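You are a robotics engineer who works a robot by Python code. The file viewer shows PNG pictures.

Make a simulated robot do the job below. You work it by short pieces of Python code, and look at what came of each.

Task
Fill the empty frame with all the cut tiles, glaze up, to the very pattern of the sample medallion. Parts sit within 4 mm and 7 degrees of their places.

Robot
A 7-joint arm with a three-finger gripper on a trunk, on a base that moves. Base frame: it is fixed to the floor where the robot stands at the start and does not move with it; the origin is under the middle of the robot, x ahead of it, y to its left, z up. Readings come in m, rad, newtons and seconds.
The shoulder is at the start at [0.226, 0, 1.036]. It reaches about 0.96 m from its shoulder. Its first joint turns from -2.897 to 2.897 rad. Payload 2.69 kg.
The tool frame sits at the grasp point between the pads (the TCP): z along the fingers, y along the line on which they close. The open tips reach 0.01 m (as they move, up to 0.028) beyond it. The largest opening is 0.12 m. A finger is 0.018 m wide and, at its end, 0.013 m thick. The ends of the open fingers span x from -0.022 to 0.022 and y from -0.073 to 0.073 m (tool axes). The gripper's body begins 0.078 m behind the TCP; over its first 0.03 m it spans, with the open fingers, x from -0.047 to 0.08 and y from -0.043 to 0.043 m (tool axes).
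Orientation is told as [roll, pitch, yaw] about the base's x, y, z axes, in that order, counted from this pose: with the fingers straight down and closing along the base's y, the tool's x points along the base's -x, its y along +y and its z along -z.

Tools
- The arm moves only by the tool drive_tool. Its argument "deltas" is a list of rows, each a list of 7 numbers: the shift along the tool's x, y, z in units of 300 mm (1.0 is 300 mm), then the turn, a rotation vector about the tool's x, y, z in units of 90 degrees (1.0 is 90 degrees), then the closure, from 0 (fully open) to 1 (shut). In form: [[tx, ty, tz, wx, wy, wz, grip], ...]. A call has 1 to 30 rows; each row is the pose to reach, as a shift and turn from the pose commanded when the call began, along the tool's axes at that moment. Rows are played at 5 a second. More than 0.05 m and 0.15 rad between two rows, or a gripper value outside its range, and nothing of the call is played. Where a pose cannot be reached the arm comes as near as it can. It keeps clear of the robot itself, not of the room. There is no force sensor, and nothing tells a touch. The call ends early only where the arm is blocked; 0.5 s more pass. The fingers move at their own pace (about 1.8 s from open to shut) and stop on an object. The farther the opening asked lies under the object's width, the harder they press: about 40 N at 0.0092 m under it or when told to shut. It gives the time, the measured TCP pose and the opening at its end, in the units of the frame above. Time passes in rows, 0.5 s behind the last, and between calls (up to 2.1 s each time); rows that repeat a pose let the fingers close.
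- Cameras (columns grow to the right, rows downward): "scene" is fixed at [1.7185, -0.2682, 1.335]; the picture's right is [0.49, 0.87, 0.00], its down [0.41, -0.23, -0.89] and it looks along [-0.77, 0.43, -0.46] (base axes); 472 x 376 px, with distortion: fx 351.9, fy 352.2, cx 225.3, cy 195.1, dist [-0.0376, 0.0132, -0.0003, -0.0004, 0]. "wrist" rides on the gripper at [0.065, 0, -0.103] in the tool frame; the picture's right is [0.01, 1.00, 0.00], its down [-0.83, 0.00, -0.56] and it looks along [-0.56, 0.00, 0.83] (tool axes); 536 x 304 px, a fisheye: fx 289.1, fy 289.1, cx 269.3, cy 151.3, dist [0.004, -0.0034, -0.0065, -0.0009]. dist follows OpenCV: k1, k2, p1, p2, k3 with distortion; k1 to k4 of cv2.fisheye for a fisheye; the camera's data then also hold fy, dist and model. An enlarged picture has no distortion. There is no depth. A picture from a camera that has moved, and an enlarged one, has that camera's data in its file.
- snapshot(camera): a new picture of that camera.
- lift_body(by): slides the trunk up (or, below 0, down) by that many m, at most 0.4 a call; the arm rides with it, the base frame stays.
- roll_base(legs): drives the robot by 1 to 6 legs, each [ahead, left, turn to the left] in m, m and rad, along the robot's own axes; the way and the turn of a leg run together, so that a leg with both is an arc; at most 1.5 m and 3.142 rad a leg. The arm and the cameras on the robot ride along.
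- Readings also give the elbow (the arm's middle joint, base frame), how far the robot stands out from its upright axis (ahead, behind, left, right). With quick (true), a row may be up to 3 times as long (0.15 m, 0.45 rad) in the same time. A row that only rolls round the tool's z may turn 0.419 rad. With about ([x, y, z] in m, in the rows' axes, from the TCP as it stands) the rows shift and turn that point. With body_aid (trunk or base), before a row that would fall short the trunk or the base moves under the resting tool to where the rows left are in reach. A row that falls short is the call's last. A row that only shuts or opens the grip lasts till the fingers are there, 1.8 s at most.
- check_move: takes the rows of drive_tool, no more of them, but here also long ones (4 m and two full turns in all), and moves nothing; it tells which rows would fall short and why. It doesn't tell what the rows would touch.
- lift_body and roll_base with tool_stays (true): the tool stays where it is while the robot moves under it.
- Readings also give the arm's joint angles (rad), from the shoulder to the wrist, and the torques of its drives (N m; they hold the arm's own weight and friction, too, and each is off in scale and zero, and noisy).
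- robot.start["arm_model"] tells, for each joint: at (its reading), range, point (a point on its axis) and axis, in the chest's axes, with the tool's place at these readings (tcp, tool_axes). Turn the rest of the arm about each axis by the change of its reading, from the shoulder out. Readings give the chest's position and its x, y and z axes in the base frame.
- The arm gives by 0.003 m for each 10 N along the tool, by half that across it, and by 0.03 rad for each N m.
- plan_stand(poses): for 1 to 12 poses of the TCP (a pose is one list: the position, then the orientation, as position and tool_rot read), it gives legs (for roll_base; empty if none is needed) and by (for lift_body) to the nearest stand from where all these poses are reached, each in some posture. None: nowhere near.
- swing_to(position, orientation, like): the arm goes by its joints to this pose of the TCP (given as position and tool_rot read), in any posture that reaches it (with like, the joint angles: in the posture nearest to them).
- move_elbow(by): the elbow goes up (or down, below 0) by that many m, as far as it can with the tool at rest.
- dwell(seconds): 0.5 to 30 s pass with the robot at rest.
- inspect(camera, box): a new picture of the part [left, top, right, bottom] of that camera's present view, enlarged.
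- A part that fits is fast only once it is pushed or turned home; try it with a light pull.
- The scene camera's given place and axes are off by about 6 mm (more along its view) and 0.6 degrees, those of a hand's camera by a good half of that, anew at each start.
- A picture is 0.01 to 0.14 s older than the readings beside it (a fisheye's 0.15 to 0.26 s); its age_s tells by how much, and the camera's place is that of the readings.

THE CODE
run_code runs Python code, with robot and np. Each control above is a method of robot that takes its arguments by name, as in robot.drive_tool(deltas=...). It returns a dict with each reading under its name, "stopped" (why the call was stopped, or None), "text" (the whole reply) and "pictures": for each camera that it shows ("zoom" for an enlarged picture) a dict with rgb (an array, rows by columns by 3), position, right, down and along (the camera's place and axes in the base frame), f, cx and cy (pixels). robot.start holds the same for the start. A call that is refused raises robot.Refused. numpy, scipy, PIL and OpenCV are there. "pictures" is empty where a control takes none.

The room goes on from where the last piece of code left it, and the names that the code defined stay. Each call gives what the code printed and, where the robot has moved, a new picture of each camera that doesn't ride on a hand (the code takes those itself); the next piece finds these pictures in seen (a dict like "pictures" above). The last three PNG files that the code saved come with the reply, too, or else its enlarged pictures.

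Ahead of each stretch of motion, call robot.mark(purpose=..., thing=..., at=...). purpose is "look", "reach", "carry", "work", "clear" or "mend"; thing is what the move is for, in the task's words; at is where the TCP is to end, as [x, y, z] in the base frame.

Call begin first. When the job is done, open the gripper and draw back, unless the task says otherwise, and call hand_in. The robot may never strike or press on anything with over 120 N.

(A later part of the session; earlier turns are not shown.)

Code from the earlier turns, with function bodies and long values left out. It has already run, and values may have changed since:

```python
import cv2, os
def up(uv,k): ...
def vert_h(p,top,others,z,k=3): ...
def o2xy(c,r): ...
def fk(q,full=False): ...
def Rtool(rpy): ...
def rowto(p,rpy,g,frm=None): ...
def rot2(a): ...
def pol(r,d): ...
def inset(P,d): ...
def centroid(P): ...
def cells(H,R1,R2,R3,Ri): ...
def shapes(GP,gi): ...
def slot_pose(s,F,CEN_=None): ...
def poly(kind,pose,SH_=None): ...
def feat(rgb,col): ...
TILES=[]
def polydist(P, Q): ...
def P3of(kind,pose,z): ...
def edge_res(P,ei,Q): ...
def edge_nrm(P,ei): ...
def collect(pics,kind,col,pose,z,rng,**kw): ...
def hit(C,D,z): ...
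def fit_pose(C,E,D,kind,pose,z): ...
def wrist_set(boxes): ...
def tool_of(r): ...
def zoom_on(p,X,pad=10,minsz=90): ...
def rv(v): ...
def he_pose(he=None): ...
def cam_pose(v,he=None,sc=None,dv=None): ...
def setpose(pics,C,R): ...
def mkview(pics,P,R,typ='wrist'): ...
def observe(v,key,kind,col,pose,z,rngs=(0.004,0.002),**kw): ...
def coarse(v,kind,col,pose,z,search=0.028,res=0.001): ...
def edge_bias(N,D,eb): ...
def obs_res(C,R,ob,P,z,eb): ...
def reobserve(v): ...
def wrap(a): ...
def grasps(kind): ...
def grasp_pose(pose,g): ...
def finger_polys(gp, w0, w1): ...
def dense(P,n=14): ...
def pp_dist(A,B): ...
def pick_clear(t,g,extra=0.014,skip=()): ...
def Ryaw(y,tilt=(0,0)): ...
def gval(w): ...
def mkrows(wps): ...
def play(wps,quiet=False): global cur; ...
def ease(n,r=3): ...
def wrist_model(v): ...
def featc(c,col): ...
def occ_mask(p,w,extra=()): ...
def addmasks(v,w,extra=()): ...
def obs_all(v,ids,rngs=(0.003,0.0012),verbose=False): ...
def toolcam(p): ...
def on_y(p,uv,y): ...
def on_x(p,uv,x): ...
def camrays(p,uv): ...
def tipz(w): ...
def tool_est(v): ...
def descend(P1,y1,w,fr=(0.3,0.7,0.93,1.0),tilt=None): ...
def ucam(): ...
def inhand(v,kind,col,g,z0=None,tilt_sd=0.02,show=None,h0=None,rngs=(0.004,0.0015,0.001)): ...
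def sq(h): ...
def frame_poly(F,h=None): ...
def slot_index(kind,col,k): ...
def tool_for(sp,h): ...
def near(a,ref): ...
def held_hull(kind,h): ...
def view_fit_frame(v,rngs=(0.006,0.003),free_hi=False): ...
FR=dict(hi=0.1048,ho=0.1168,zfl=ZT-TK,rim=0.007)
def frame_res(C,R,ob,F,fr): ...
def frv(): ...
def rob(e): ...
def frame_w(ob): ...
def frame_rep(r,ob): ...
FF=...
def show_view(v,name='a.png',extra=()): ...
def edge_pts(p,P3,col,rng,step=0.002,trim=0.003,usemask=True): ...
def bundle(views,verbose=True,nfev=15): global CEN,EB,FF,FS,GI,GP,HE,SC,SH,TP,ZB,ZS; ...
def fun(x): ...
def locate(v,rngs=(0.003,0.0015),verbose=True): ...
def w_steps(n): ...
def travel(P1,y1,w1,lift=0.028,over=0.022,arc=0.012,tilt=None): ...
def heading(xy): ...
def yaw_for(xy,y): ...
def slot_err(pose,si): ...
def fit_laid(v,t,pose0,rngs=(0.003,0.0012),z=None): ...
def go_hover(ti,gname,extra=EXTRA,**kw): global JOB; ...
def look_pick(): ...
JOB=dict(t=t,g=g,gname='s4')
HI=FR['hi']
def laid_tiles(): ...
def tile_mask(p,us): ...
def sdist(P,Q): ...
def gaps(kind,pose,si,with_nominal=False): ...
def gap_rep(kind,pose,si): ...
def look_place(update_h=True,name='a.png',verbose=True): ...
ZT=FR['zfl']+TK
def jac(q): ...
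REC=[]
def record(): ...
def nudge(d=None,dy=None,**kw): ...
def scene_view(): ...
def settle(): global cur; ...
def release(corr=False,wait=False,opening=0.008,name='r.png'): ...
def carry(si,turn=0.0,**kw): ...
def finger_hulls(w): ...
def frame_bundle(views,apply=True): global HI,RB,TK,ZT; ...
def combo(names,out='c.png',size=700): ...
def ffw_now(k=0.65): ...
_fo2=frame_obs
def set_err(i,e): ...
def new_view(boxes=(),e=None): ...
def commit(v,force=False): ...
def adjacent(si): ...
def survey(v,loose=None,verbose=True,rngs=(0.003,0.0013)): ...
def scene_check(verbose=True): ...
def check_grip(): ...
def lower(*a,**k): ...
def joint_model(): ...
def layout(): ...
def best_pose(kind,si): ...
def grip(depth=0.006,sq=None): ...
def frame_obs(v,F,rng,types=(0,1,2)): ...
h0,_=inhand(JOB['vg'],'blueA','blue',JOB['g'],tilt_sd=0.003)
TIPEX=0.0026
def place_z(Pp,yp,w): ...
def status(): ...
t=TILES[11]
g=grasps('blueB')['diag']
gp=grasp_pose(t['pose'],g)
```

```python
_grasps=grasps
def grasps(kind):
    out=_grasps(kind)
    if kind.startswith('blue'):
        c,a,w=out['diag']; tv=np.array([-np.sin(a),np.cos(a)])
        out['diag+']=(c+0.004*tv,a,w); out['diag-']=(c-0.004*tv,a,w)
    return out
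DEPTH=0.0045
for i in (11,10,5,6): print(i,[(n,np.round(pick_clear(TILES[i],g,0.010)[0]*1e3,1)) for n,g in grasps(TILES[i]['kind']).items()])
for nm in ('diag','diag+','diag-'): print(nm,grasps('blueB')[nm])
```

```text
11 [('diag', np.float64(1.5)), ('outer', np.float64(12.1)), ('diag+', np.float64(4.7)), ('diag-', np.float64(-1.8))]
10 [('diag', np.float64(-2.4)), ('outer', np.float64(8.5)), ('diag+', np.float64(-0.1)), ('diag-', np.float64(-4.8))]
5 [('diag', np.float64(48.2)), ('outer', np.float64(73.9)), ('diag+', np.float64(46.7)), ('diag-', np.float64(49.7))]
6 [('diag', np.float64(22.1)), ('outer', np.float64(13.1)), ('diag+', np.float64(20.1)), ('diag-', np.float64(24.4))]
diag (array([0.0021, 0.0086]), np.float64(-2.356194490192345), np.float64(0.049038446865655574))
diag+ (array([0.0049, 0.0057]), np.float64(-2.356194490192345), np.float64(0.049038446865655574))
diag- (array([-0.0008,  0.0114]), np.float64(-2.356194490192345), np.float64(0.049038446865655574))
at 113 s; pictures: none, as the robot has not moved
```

```python
go_hover(11,'diag+',extra=0.010)
BOXH=[165,10,375,220]
grip(depth=0.0047); check_grip(); os.remove('p.png')
carry(slot_index('blueB','blue',0))
```

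```text
tile 11 blue clear (0.004684600363821256, 10) yaw 56 -> 149 q7 -2.06
t 117.4 rows 22 pos [ 1.0398 -0.033   0.8518] err mm [3.1 1.  0.5] rot mrad [ 4.3 -2.6 -1.5] w 0.0588 q [1.201, 1.751, -1.393, 1.688, 1.773, -1.719, -2.073] trunk [-0.531, 0.082]
seen [3, 10, 11, 12, 15, 17] view d [-0.2 -1.   0.3  1.3 -0.   0.1] est-cmd [2.9 0.1 0.9] tile d [-0.  -0.   3.2] n [30 40 24 10] mad 0.059 | to go [ -2.9  -0.1 -26.9] 0.26 deg
t 119.1 rows 5 pos [ 1.0363 -0.0318  0.8243] err mm [ 2.5  2.3 -0.6] rot mrad [ 2.1 -2.4  0.9] w 0.0493 q [1.215, 1.719, -1.428, 1.726, 1.74, -1.682, -2.068] trunk [-0.531, 0.082]
width expected 0.0490
in hand: off mm [-0.78 -0.25] turn deg -0.10 depth 4.80 tilt mrad [ 1.5 -2.2] n [32 45 57 20] mad 0.038 sd [0.07 0.03 1.13 0.14 2.65 2.59]
slot 5 ('blueB', 'blue') aim [ 0.36 -0.07  0.03] {'rim': 1.04, 3: 1.65} yaw 149 -> 146 q7 -0.80 (np.float64(0.8354917553197622), 'tiles')
t 123.4 rows 20 pos [0.8808 0.5633 0.8493] err mm [ 1.7 -1.3  2.7] rot mrad [3.1 2.7 1. ] w 0.0493 q [-0.089, 1.89, -1.548, 1.595, 1.892, -1.581, -0.852] trunk [-0.531, 0.082]
in hand: off mm [-0.67 -0.17] turn deg 0.09 depth 4.44 tilt mrad [-1.8  1.2] n [32 72 65 20] mad 0.043 sd [0.07 0.03 1.24 0.14 2.75 2.68]
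view d [ 0.5 -0.7  0.3  1.4 -2.1 -1.4] sd [0.13 0.12 0.13] est-cmd [ 1.4  -0.07  2.01] yaw -0.4 tiles seen [0, 1, 9, 16, 19, 20]
   t0s1:35/-0.03 t0s2:30/0.07 t2s1:37/0.00 t2s2:35/-0.06 t2s3:124/-0.04
aim [ 0.36 -0.07  0.04] now [ 1.51 -1.06  0.1 ] gaps now {'rim': -0.16, 3: 2.65} bottom over floor 21.5 | to go [ -1.31   0.76 -13.11] -0.07 deg tiles
at 124 s; pictures: scene, a.png
```

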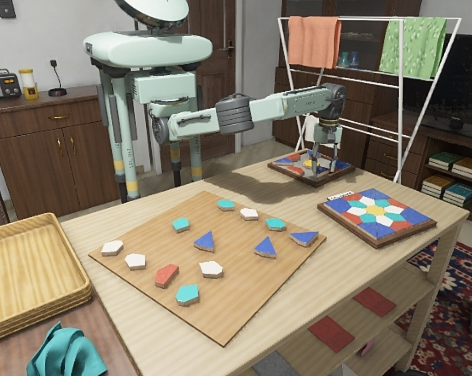

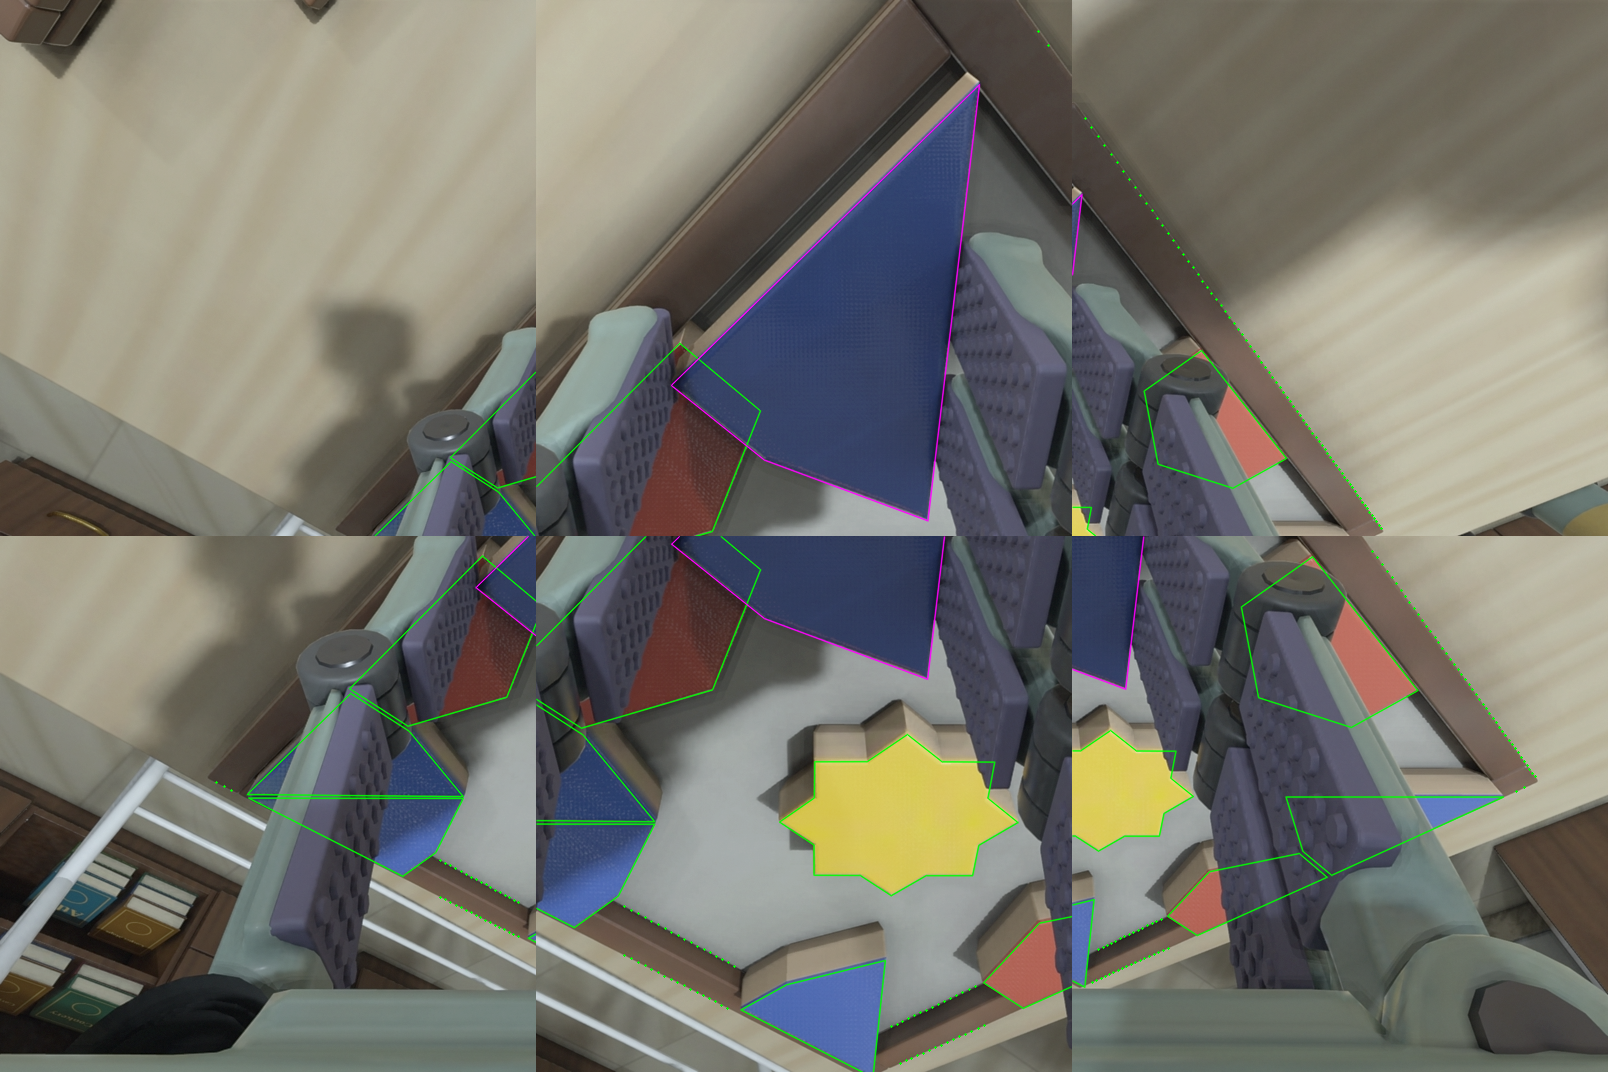

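```python
lower(dz=0.0003,ffw=np.array([0.0003,0.0002,0.0]))
```

```text
t 125.0 rows 4 pos [0.8778 0.5637 0.8362] err mm [ 0.3 -1.5  2.4] rot mrad [3.1 2.7 2.2] w 0.0493 q [-0.091, 1.871, -1.559, 1.613, 1.873, -1.566, -0.84] trunk [-0.531, 0.082]
in hand: off mm [-0.85 -0.21] turn deg -0.04 depth 4.69 tilt mrad [-2.1  1.4] n [32 76 65 20] mad 0.057 sd [0.07 0.03 1.1  0.14 2.72 2.69]
view d [ 0.7 -0.7  0.3  0.7 -2.1 -1.3] sd [0.13 0.12 0.12] est-cmd [ 1.17 -0.28  1.92] yaw 0.9 tiles seen [0, 1, 9, 14, 16, 19, 20]
   t0s1:33/-0.03 t0s2:30/0.09 t2s1:36/0.00 t2s2:13/-0.04 t2s3:118/-0.02
aim [ 0.36 -0.08  0.04] now [-0.19 -0.45  0.1 ] gaps now {'rim': 1.55, 3: 2.01} bottom over floor 8.6 | to go [ 0.48  0.46 -0.21] -0.06 deg tiles
dq [  0. -19. -11.  16. -19.  14.  12.] de [-0.23 -0.21 -0.09 -0.71  0.07  1.29]
at 126 s; pictures: scene, a.png
```

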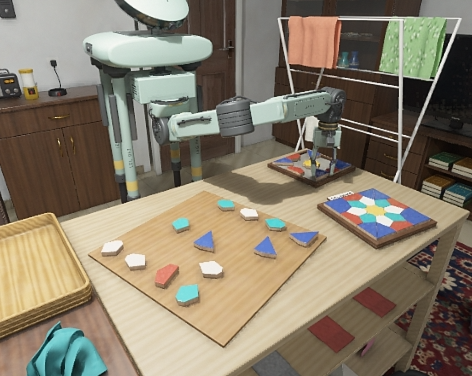

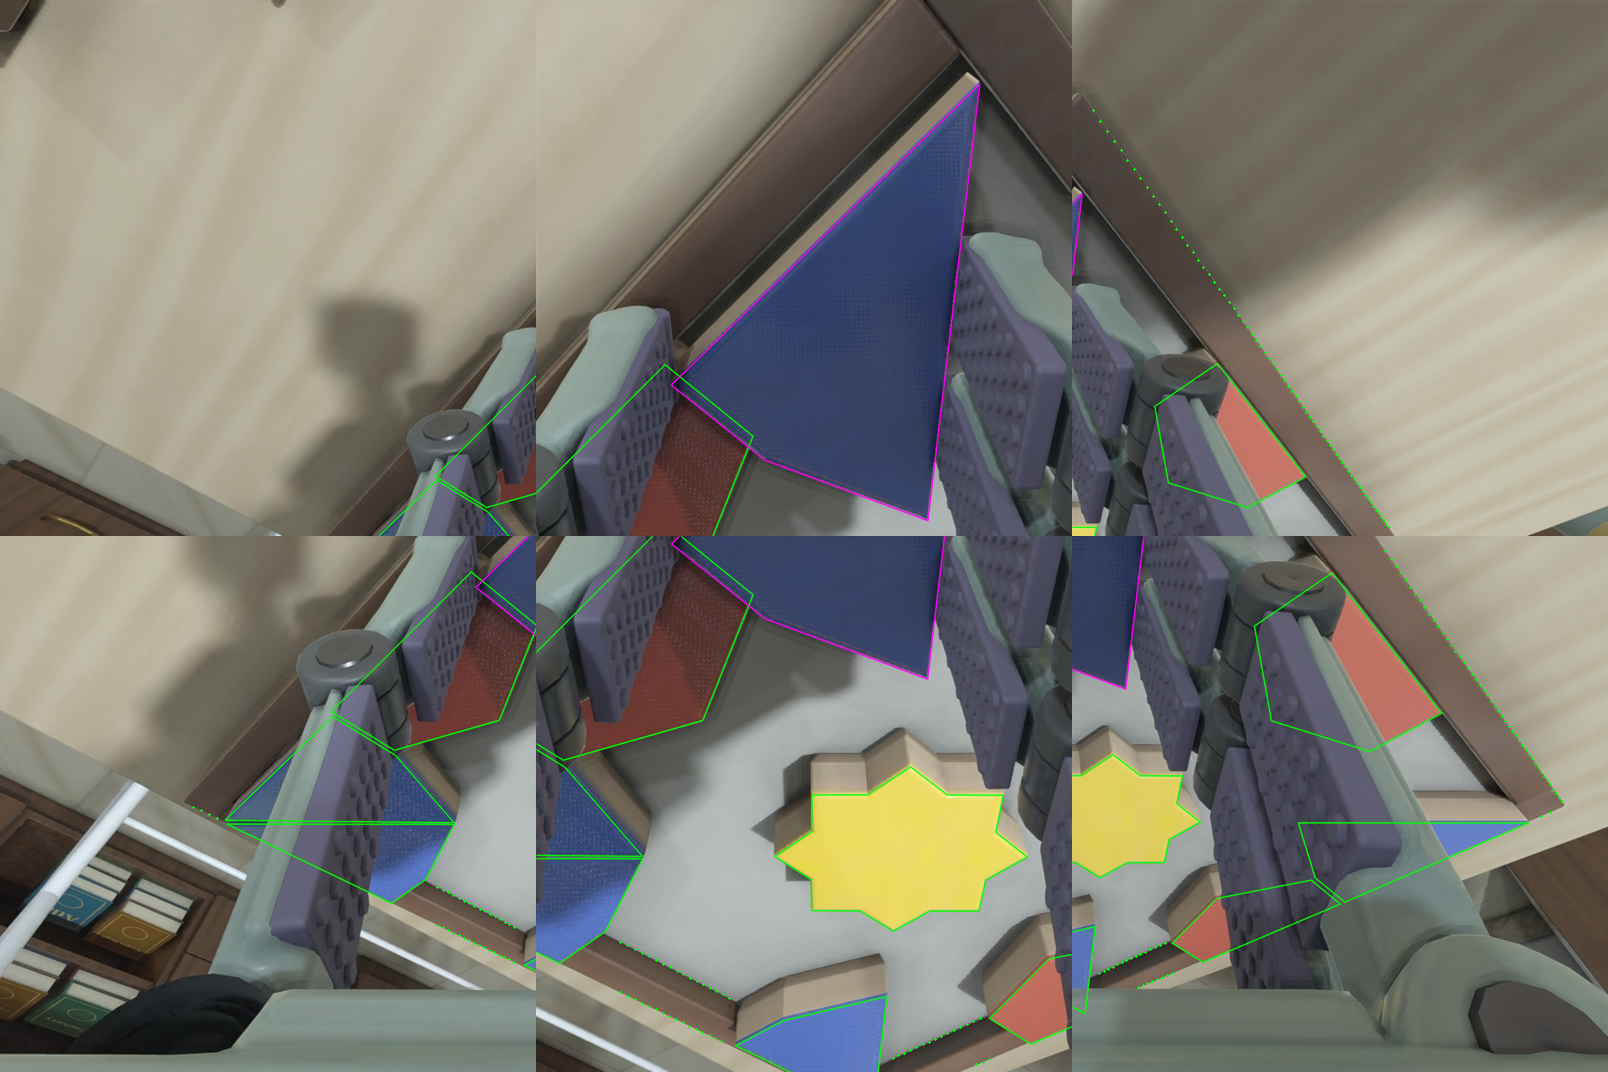

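```python
release(corr=True,wait=True); status()
```

```text
t 126.4 rows 3 pos [0.879  0.5649 0.8354] err mm [ 1.  -0.7  1.6] rot mrad [3.1 2.7 3.2] w 0.0566 q [-0.091, 1.869, -1.56, 1.606, 1.873, -1.567, -0.843] trunk [-0.531, 0.082]
view d [ 1.7 -1.1  0.4  0.5 -1.  -1.6] sd [0.13 0.12 0.12] est-cmd [ 2.37 -0.36  1.55] yaw 1.6 tiles seen [0, 1, 9, 11, 14, 16, 19, 20]
   t0s1:35/-0.01 t0s2:30/0.08 t2s1:40/0.01 t2s2:12/-0.03 t2s3:118/-0.02
   tile 11 err [1.16 0.38 0.09] moved [0.71 0.59] n 170 med 0.11 mad 0.11 sd [0.15 0.14]
LAID 11 err [1.16 0.38 0.09] shift at release [0.71 0.59 0.05] gaps {'rim': 0.2, 3: 1.28}
laid {10: [0.02, 1.04, 0.28], 18: [0.78, -0.56, -0.08], 13: [0.03, -0.86, -0.13], 14: [0.13, -1.46, 0.41], 5: [1.16, 0.38, 0.09], 4: [0.02, 0.73, -0.43], 9: [-1.59, -0.67, 0.12], 3: [1.27, 0.48, -0.04], 0: [-0.11, -0.36, 0.3]}
tightest [(0.14, (3, 'rim')), (0.17, (10, 'rim')), (0.18, (3, 'rim')), (0.2, (5, 'rim')), (0.31, (5, 'rim')), (0.51, (10, 'rim')), (0.64, (9, 15)), (0.68, (14, 20)), (0.72, (9, 15)), (0.73, (15, 'rim'))]
at 127 s; pictures: scene, r.png
```

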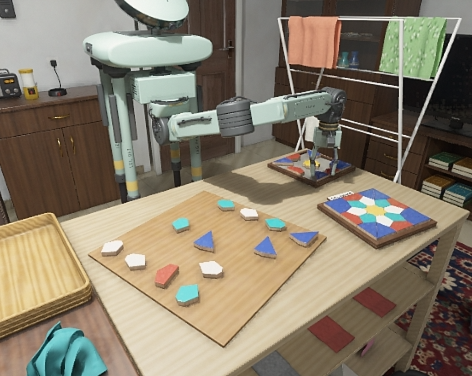

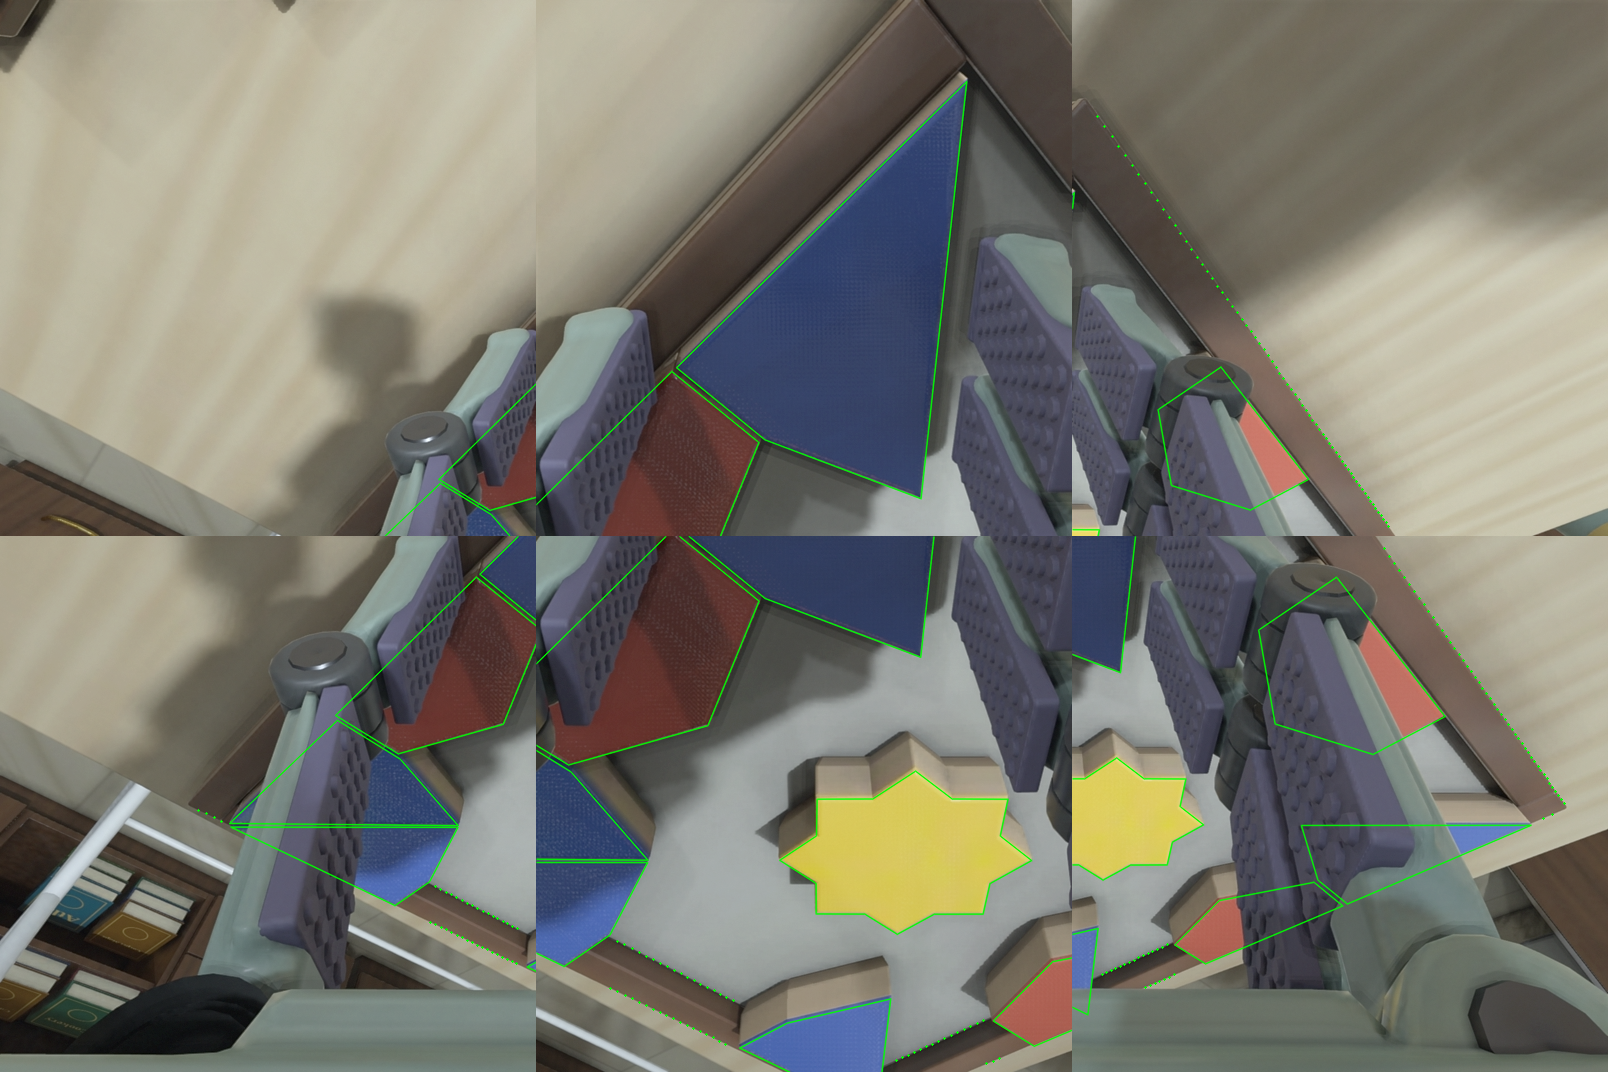

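```python
go_hover(6,'diag')
BOXH=[165,35,375,245]
grip(depth=0.0045); check_grip(); os.remove('p.png')
OFF=np.array([0.0003,0.0003,0.001])
carry(slot_index('blueA','blue',3))
```

```text
tile 6 blue clear (0.0208405247000603, 8) yaw 146 -> 68 q7 -0.32
t 130.4 rows 16 pos [1.1489 0.258  0.8524] err mm [-0.6 -1.2  1.1] rot mrad [2.6 1.1 3. ] w 0.0617 q [0.447, 1.855, -1.592, 1.258, 1.852, -1.635, -0.367] trunk [-0.531, 0.082]
seen [6, 8] view d [ 0.8 -0.5  1.   0.5 -2.3  0.1] est-cmd [ 0.2 -1.7  2.1] tile d [-0.4  0.  -1.5] n [49 50 15  9] mad 0.042 | to go [ -0.6   1.7 -28.1] -0.26 deg
t 132.0 rows 5 pos [1.1493 0.2603 0.827 ] err mm [ 0.4 -0.6  1.9] rot mrad [3.5 0.7 0.5] w 0.0488 q [0.45, 1.817, -1.606, 1.285, 1.82, -1.606, -0.342] trunk [-0.531, 0.082]
width expected 0.0490
in hand: off mm [-1.36 -0.23] turn deg -0.02 depth 3.74 tilt mrad [-0.  1.] n [64 72 32 20] mad 0.029 sd [0.07 0.03 1.16 0.13 2.74 2.33]
slot 19 ('blueA', 'blue') aim [ 1.4  -0.05  0.04] {'rim': 0.88, 5: 1.32, 18: 1.83} yaw 67 -> -34 q7 2.44 (np.float64(0.8354917553197622), 'tiles')
t 136.1 rows 19 pos [0.8505 0.526  0.8462] err mm [ 0.4  0.7 -0.8] rot mrad [-0.5  2.8  5.9] w 0.0491 q [0.012, 1.874, -1.485, 1.787, 1.887, -1.587, 2.388] trunk [-0.531, 0.082]
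in hand: off mm [-0.89 -0.3 ] turn deg 0.22 depth 3.10 tilt mrad [0.3 3.2] n [64 35 32 20] mad 0.067 sd [0.1  0.04 1.4  0.18 2.79 2.5 ]
view d [-0.  -0.7  0.3  1.1 -1.3 -1.3] sd [0.13 0.12 0.13] est-cmd [0.41 0.79 0.32] yaw 4.6 tiles seen [1, 11, 14, 19, 20]
   t2s0:41/0.00 t2s3:32/0.00
aim [ 1.47 -0.04 -0.  ] now [1.69 0.27 0.42] gaps now {'rim': 0.46, 5: 0.66, 18: 2.06} bottom over floor 19.0 | to go [ -0.19  -0.3  -11.8 ] -0.42 deg tiles
at 137 s; pictures: scene, a.png
```

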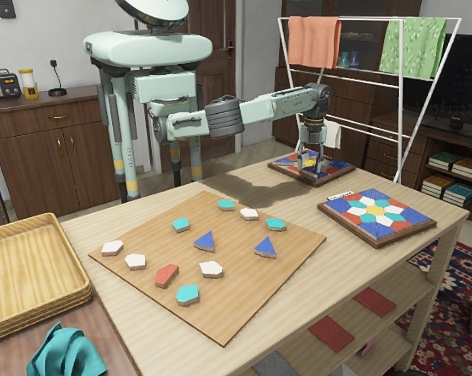

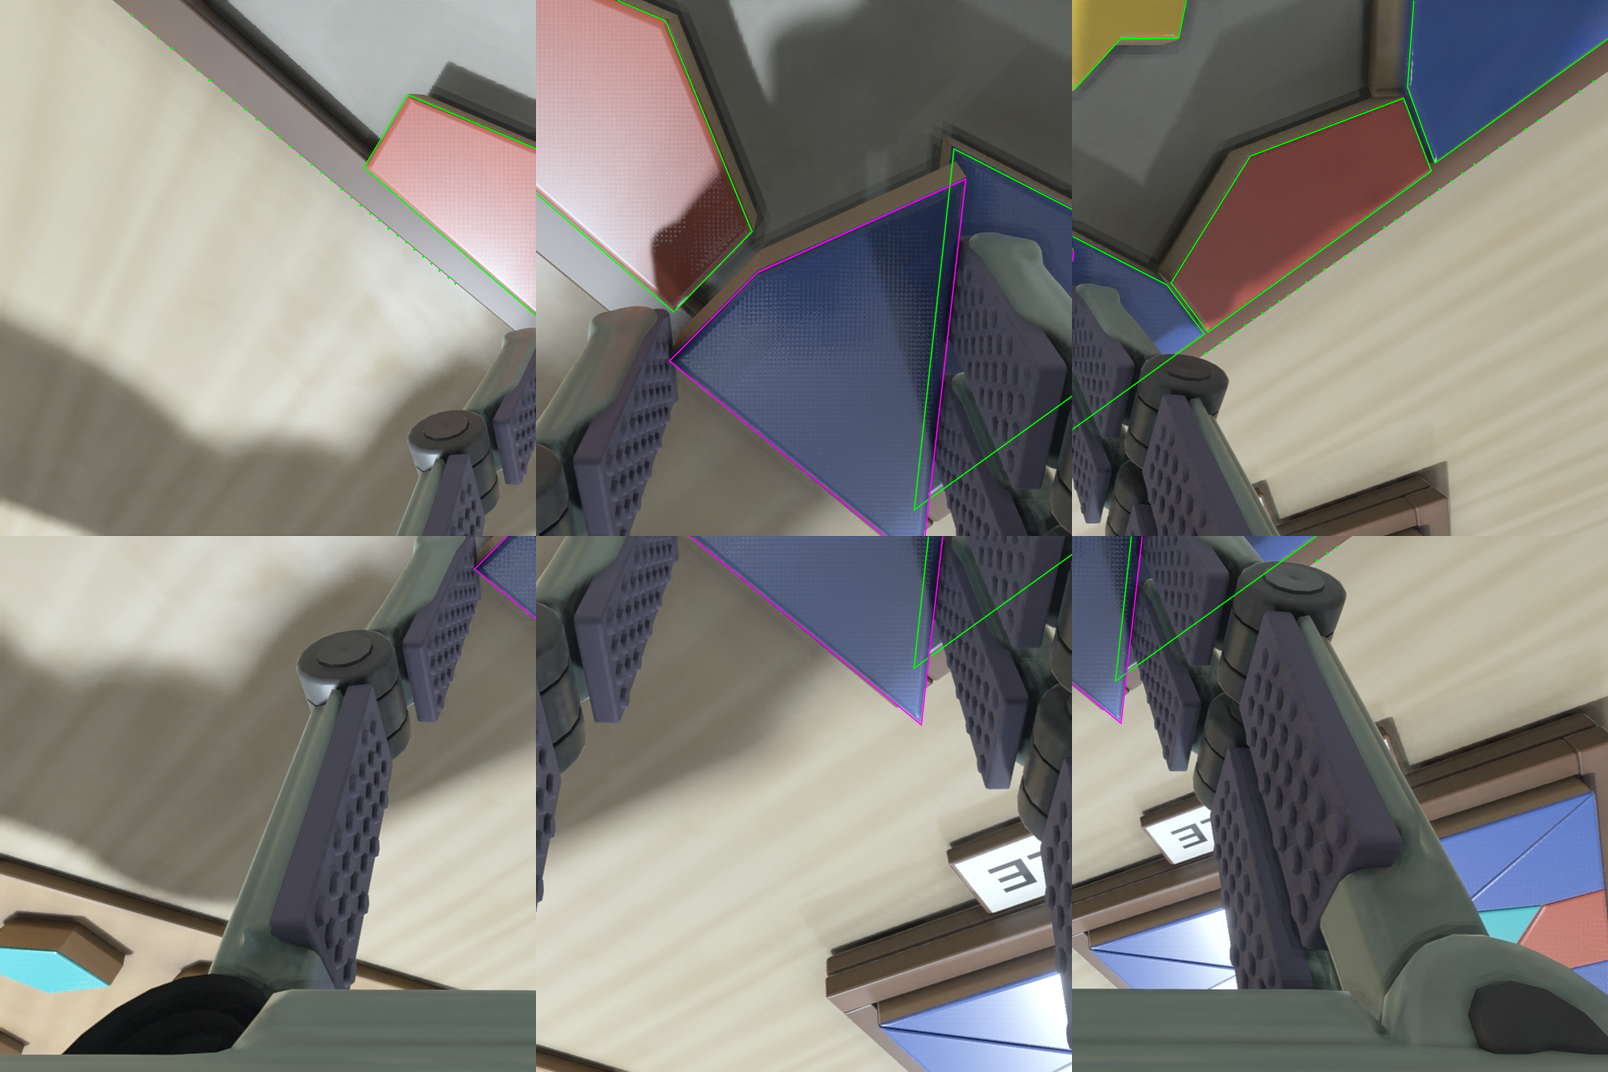

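```python
lower(dz=0.0002,ffw=np.array([0.0004,0.0002,0.0]))
```

```text
t 137.6 rows 4 pos [0.8504 0.525  0.8354] err mm [0.9 0.2 0. ] rot mrad [-3.9  1.5  3.3] w 0.0491 q [0.016, 1.859, -1.499, 1.805, 1.869, -1.573, 2.402] trunk [-0.531, 0.082]
in hand: off mm [-1.06 -0.3 ] turn deg 0.08 depth 3.50 tilt mrad [0.2 1.8] n [64 62 32 20] mad 0.050 sd [0.08 0.03 1.1  0.14 2.73 2.44]
view d [-0.4 -1.8  0.1  0.2 -0.6 -0.5] sd [0.13 0.11 0.13] est-cmd [ 0.27 -0.54  0.57] yaw 2.8 tiles seen [1, 11, 14, 19, 20]
   t2s0:38/0.01 t2s3:74/0.02
aim [ 1.45 -0.02 -0.05] now [ 0.7  -1.55 -0.12] gaps now {'rim': -0.21, 5: 2.99, 18: 1.09} bottom over floor 7.7 | to go [ 0.46  1.64 -0.46] 0.07 deg tiles
dq [  4. -15. -14.  16. -18.  14.  14.] de [-0.14 -1.32  0.26 -2.59 -1.77 -1.85]
at 138 s; pictures: scene, a.png
```

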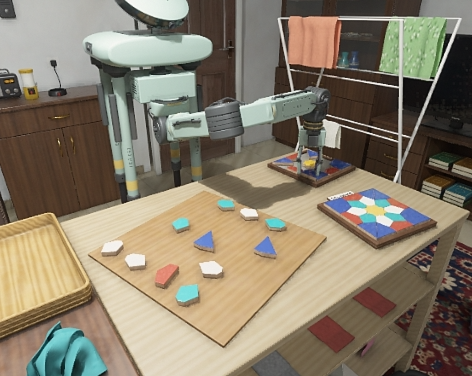

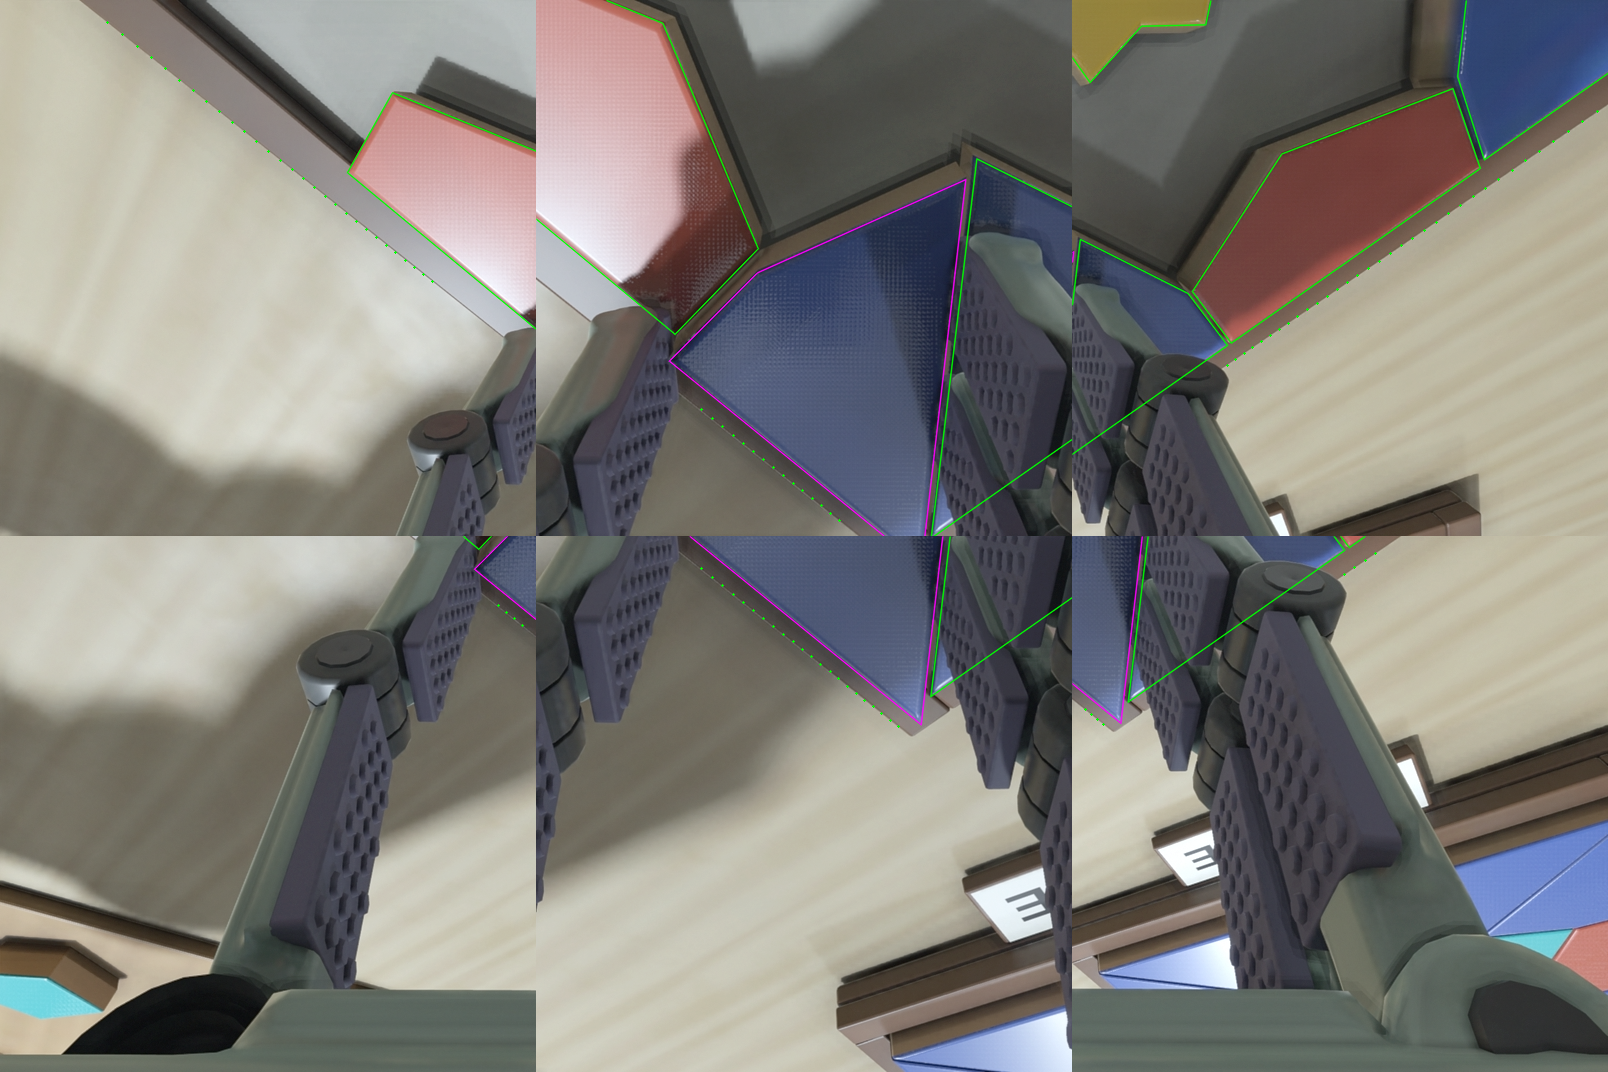

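```python
JOB['d'][:2]=[0.0002,0.0012]
release(corr=True,wait=True); status()
```

```text
t 139.0 rows 3 pos [0.8504 0.525  0.8356] err mm [ 0.7 -1.   0.2] rot mrad [-2.2  0.3  2. ] w 0.0563 q [0.014, 1.859, -1.501, 1.799, 1.869, -1.574, 2.402] trunk [-0.531, 0.082]
view d [ 0.3 -1.4 -0.1  0.5 -0.2 -1.1] sd [0.12 0.1  0.12] est-cmd [ 0.8  -0.81  0.45] yaw 0.9 tiles seen [1, 6, 11, 14, 19, 20]
   t2s0:46/0.02 t2s3:76/-0.01
   tile 6 err [ 0.93 -1.06 -0.08] moved [-0.32 -1.13] n 176 med 0.04 mad 0.05 sd [0.14 0.09]
   tile 11 err [0.62 0.6  0.15] moved [-0.44 -0.09] n 66 med 0.03 mad 0.08 sd [0.13 0.1 ]
LAID 6 err [ 0.93 -1.06 -0.08] shift at release [-0.32 -1.13 -0.03] gaps {'rim': 0.31, 5: 2.27, 18: 1.35}
laid {10: [0.02, 1.04, 0.28], 18: [0.72, -0.35, 0.2], 13: [0.03, -0.86, -0.13], 19: [0.93, -1.06, -0.08], 14: [0.13, -1.46, 0.41], 5: [0.85, 0.6, 0.03], 4: [0.05, 0.62, -0.43], 9: [-1.59, -0.67, 0.12], 3: [1.21, 0.56, -0.03], 0: [-0.08, -0.37, 0.28]}
tightest [(0.17, (10, 'rim')), (0.2, (3, 'rim')), (0.24, (3, 'rim')), (0.3, (19, 'rim')), (0.4, (19, 'rim')), (0.51, (10, 'rim')), (0.56, (5, 'rim')), (0.6, (5, 'rim')), (0.64, (9, 15)), (0.68, (14, 20))]
at 140 s; pictures: scene, r.png
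```

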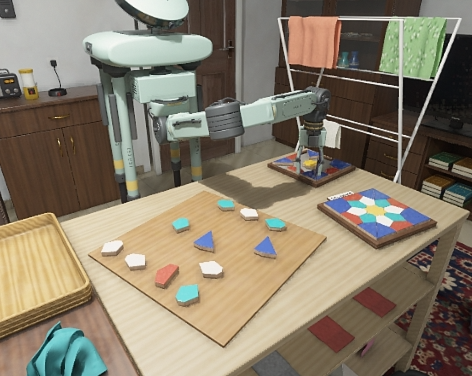

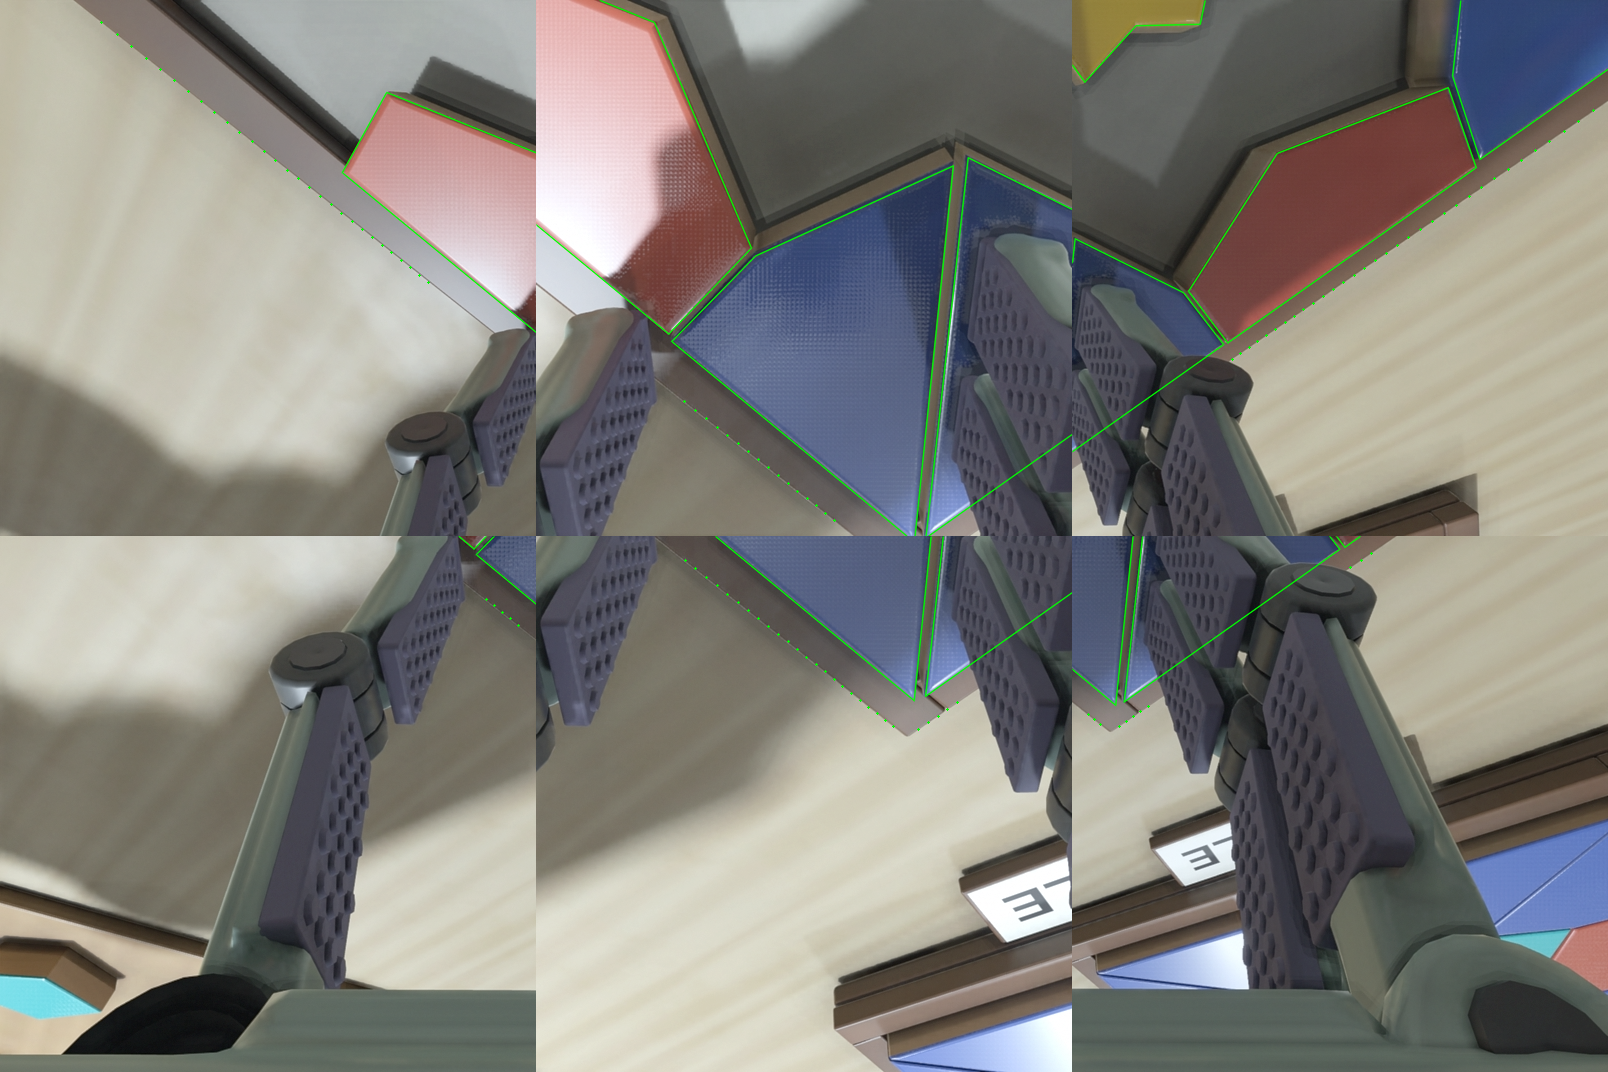

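```python
go_hover(10,'diag')
BOXH=[165,10,375,220]
grip(depth=0.0047); check_grip(); os.remove('p.png')
OFF=np.array([-0.0005,0.0005,0.001])
carry(slot_index('blueB','blue',2))
```

```text
tile 10 blue clear (0.0583948572135674, 3) yaw -35 -> -23 q7 1.07
t 143.4 rows 18 pos [1.0393 0.0237 0.8539] err mm [ 1.6 -1.5  2.6] rot mrad [-2.8  1.2 -0.9] w 0.0614 q [1.122, 1.756, -1.379, 1.752, 1.789, -1.724, 1.059] trunk [-0.531, 0.082]
seen [2, 3, 5, 10, 12] view d [-1.4  0.5 -0.1 -0.5  1.1 -0.5] est-cmd [ 0.3 -1.   2.5] tile d [-0.   0.1  0.3] n [24 42 31  9] mad 0.035 | to go [ -0.3   1.1 -28.5] 0.10 deg
t 145.1 rows 5 pos [1.0391 0.0249 0.8263] err mm [ 1.7 -1.4  1.4] rot mrad [-1.1  2.6  5.5] w 0.0492 q [1.121, 1.714, -1.414, 1.772, 1.744, -1.696, 1.059] trunk [-0.531, 0.082]
width expected 0.0490
in hand: off mm [-1.88 -0.07] turn deg -0.32 depth 3.95 tilt mrad [ 0.6 -1.3] n [32 69 64 20] mad 0.049 sd [0.07 0.03 1.2  0.14 2.72 2.6 ]
slot 15 ('blueB', 'blue') aim [-0.65 -0.85  0.06] {'rim': 0.73, 9: 0.64, 13: 1.18} yaw -22 -> -34 q7 2.77 (np.float64(0.8354917553197622), 'tiles')
t 149.6 rows 21 pos [0.6886 0.6325 0.8463] err mm [ 1.1 -2.3 -0.4] rot mrad [-2.2 -3.3  1.3] w 0.0492 q [-0.428, 1.909, -1.543, 1.691, 1.909, -1.559, 2.716] trunk [-0.531, 0.082]
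in hand: off mm [-2.12 -0.18] turn deg -0.34 depth 4.56 tilt mrad [ 1.5 -2.6] n [32 11 66 18] mad 0.039 sd [0.14 0.05 1.5  0.25 2.83 2.67]
view d [-0.5 -0.9 -1.4  2.5 -1.3  1.1] sd [0.18 0.16 0.21] est-cmd [ 0.37 -0.96 -1.1 ] yaw 2.4 tiles seen [0, 1, 6, 9, 11, 16, 20]
   t2s0:2/-0.16
   tile 11 err [0.66 0.16 0.36] moved [-0.11 -0.47] n 128 med 0.10 mad 0.18 sd [0.16 0.14]
   tile 16 err [-1.62 -0.01  0.17] moved [-0.15  0.64] n 37 med 0.06 mad 0.07 sd [0.16 0.15]
aim [-0.57 -0.73  0.08] now [-0.14 -2.43  0.19] gaps now {'rim': 1.15, 9: 1.65, 13: -0.42} bottom over floor 18.2 | to go [ -0.75   1.59 -10.15] -0.11 deg tiles
at 150 s; pictures: scene, a.png
```

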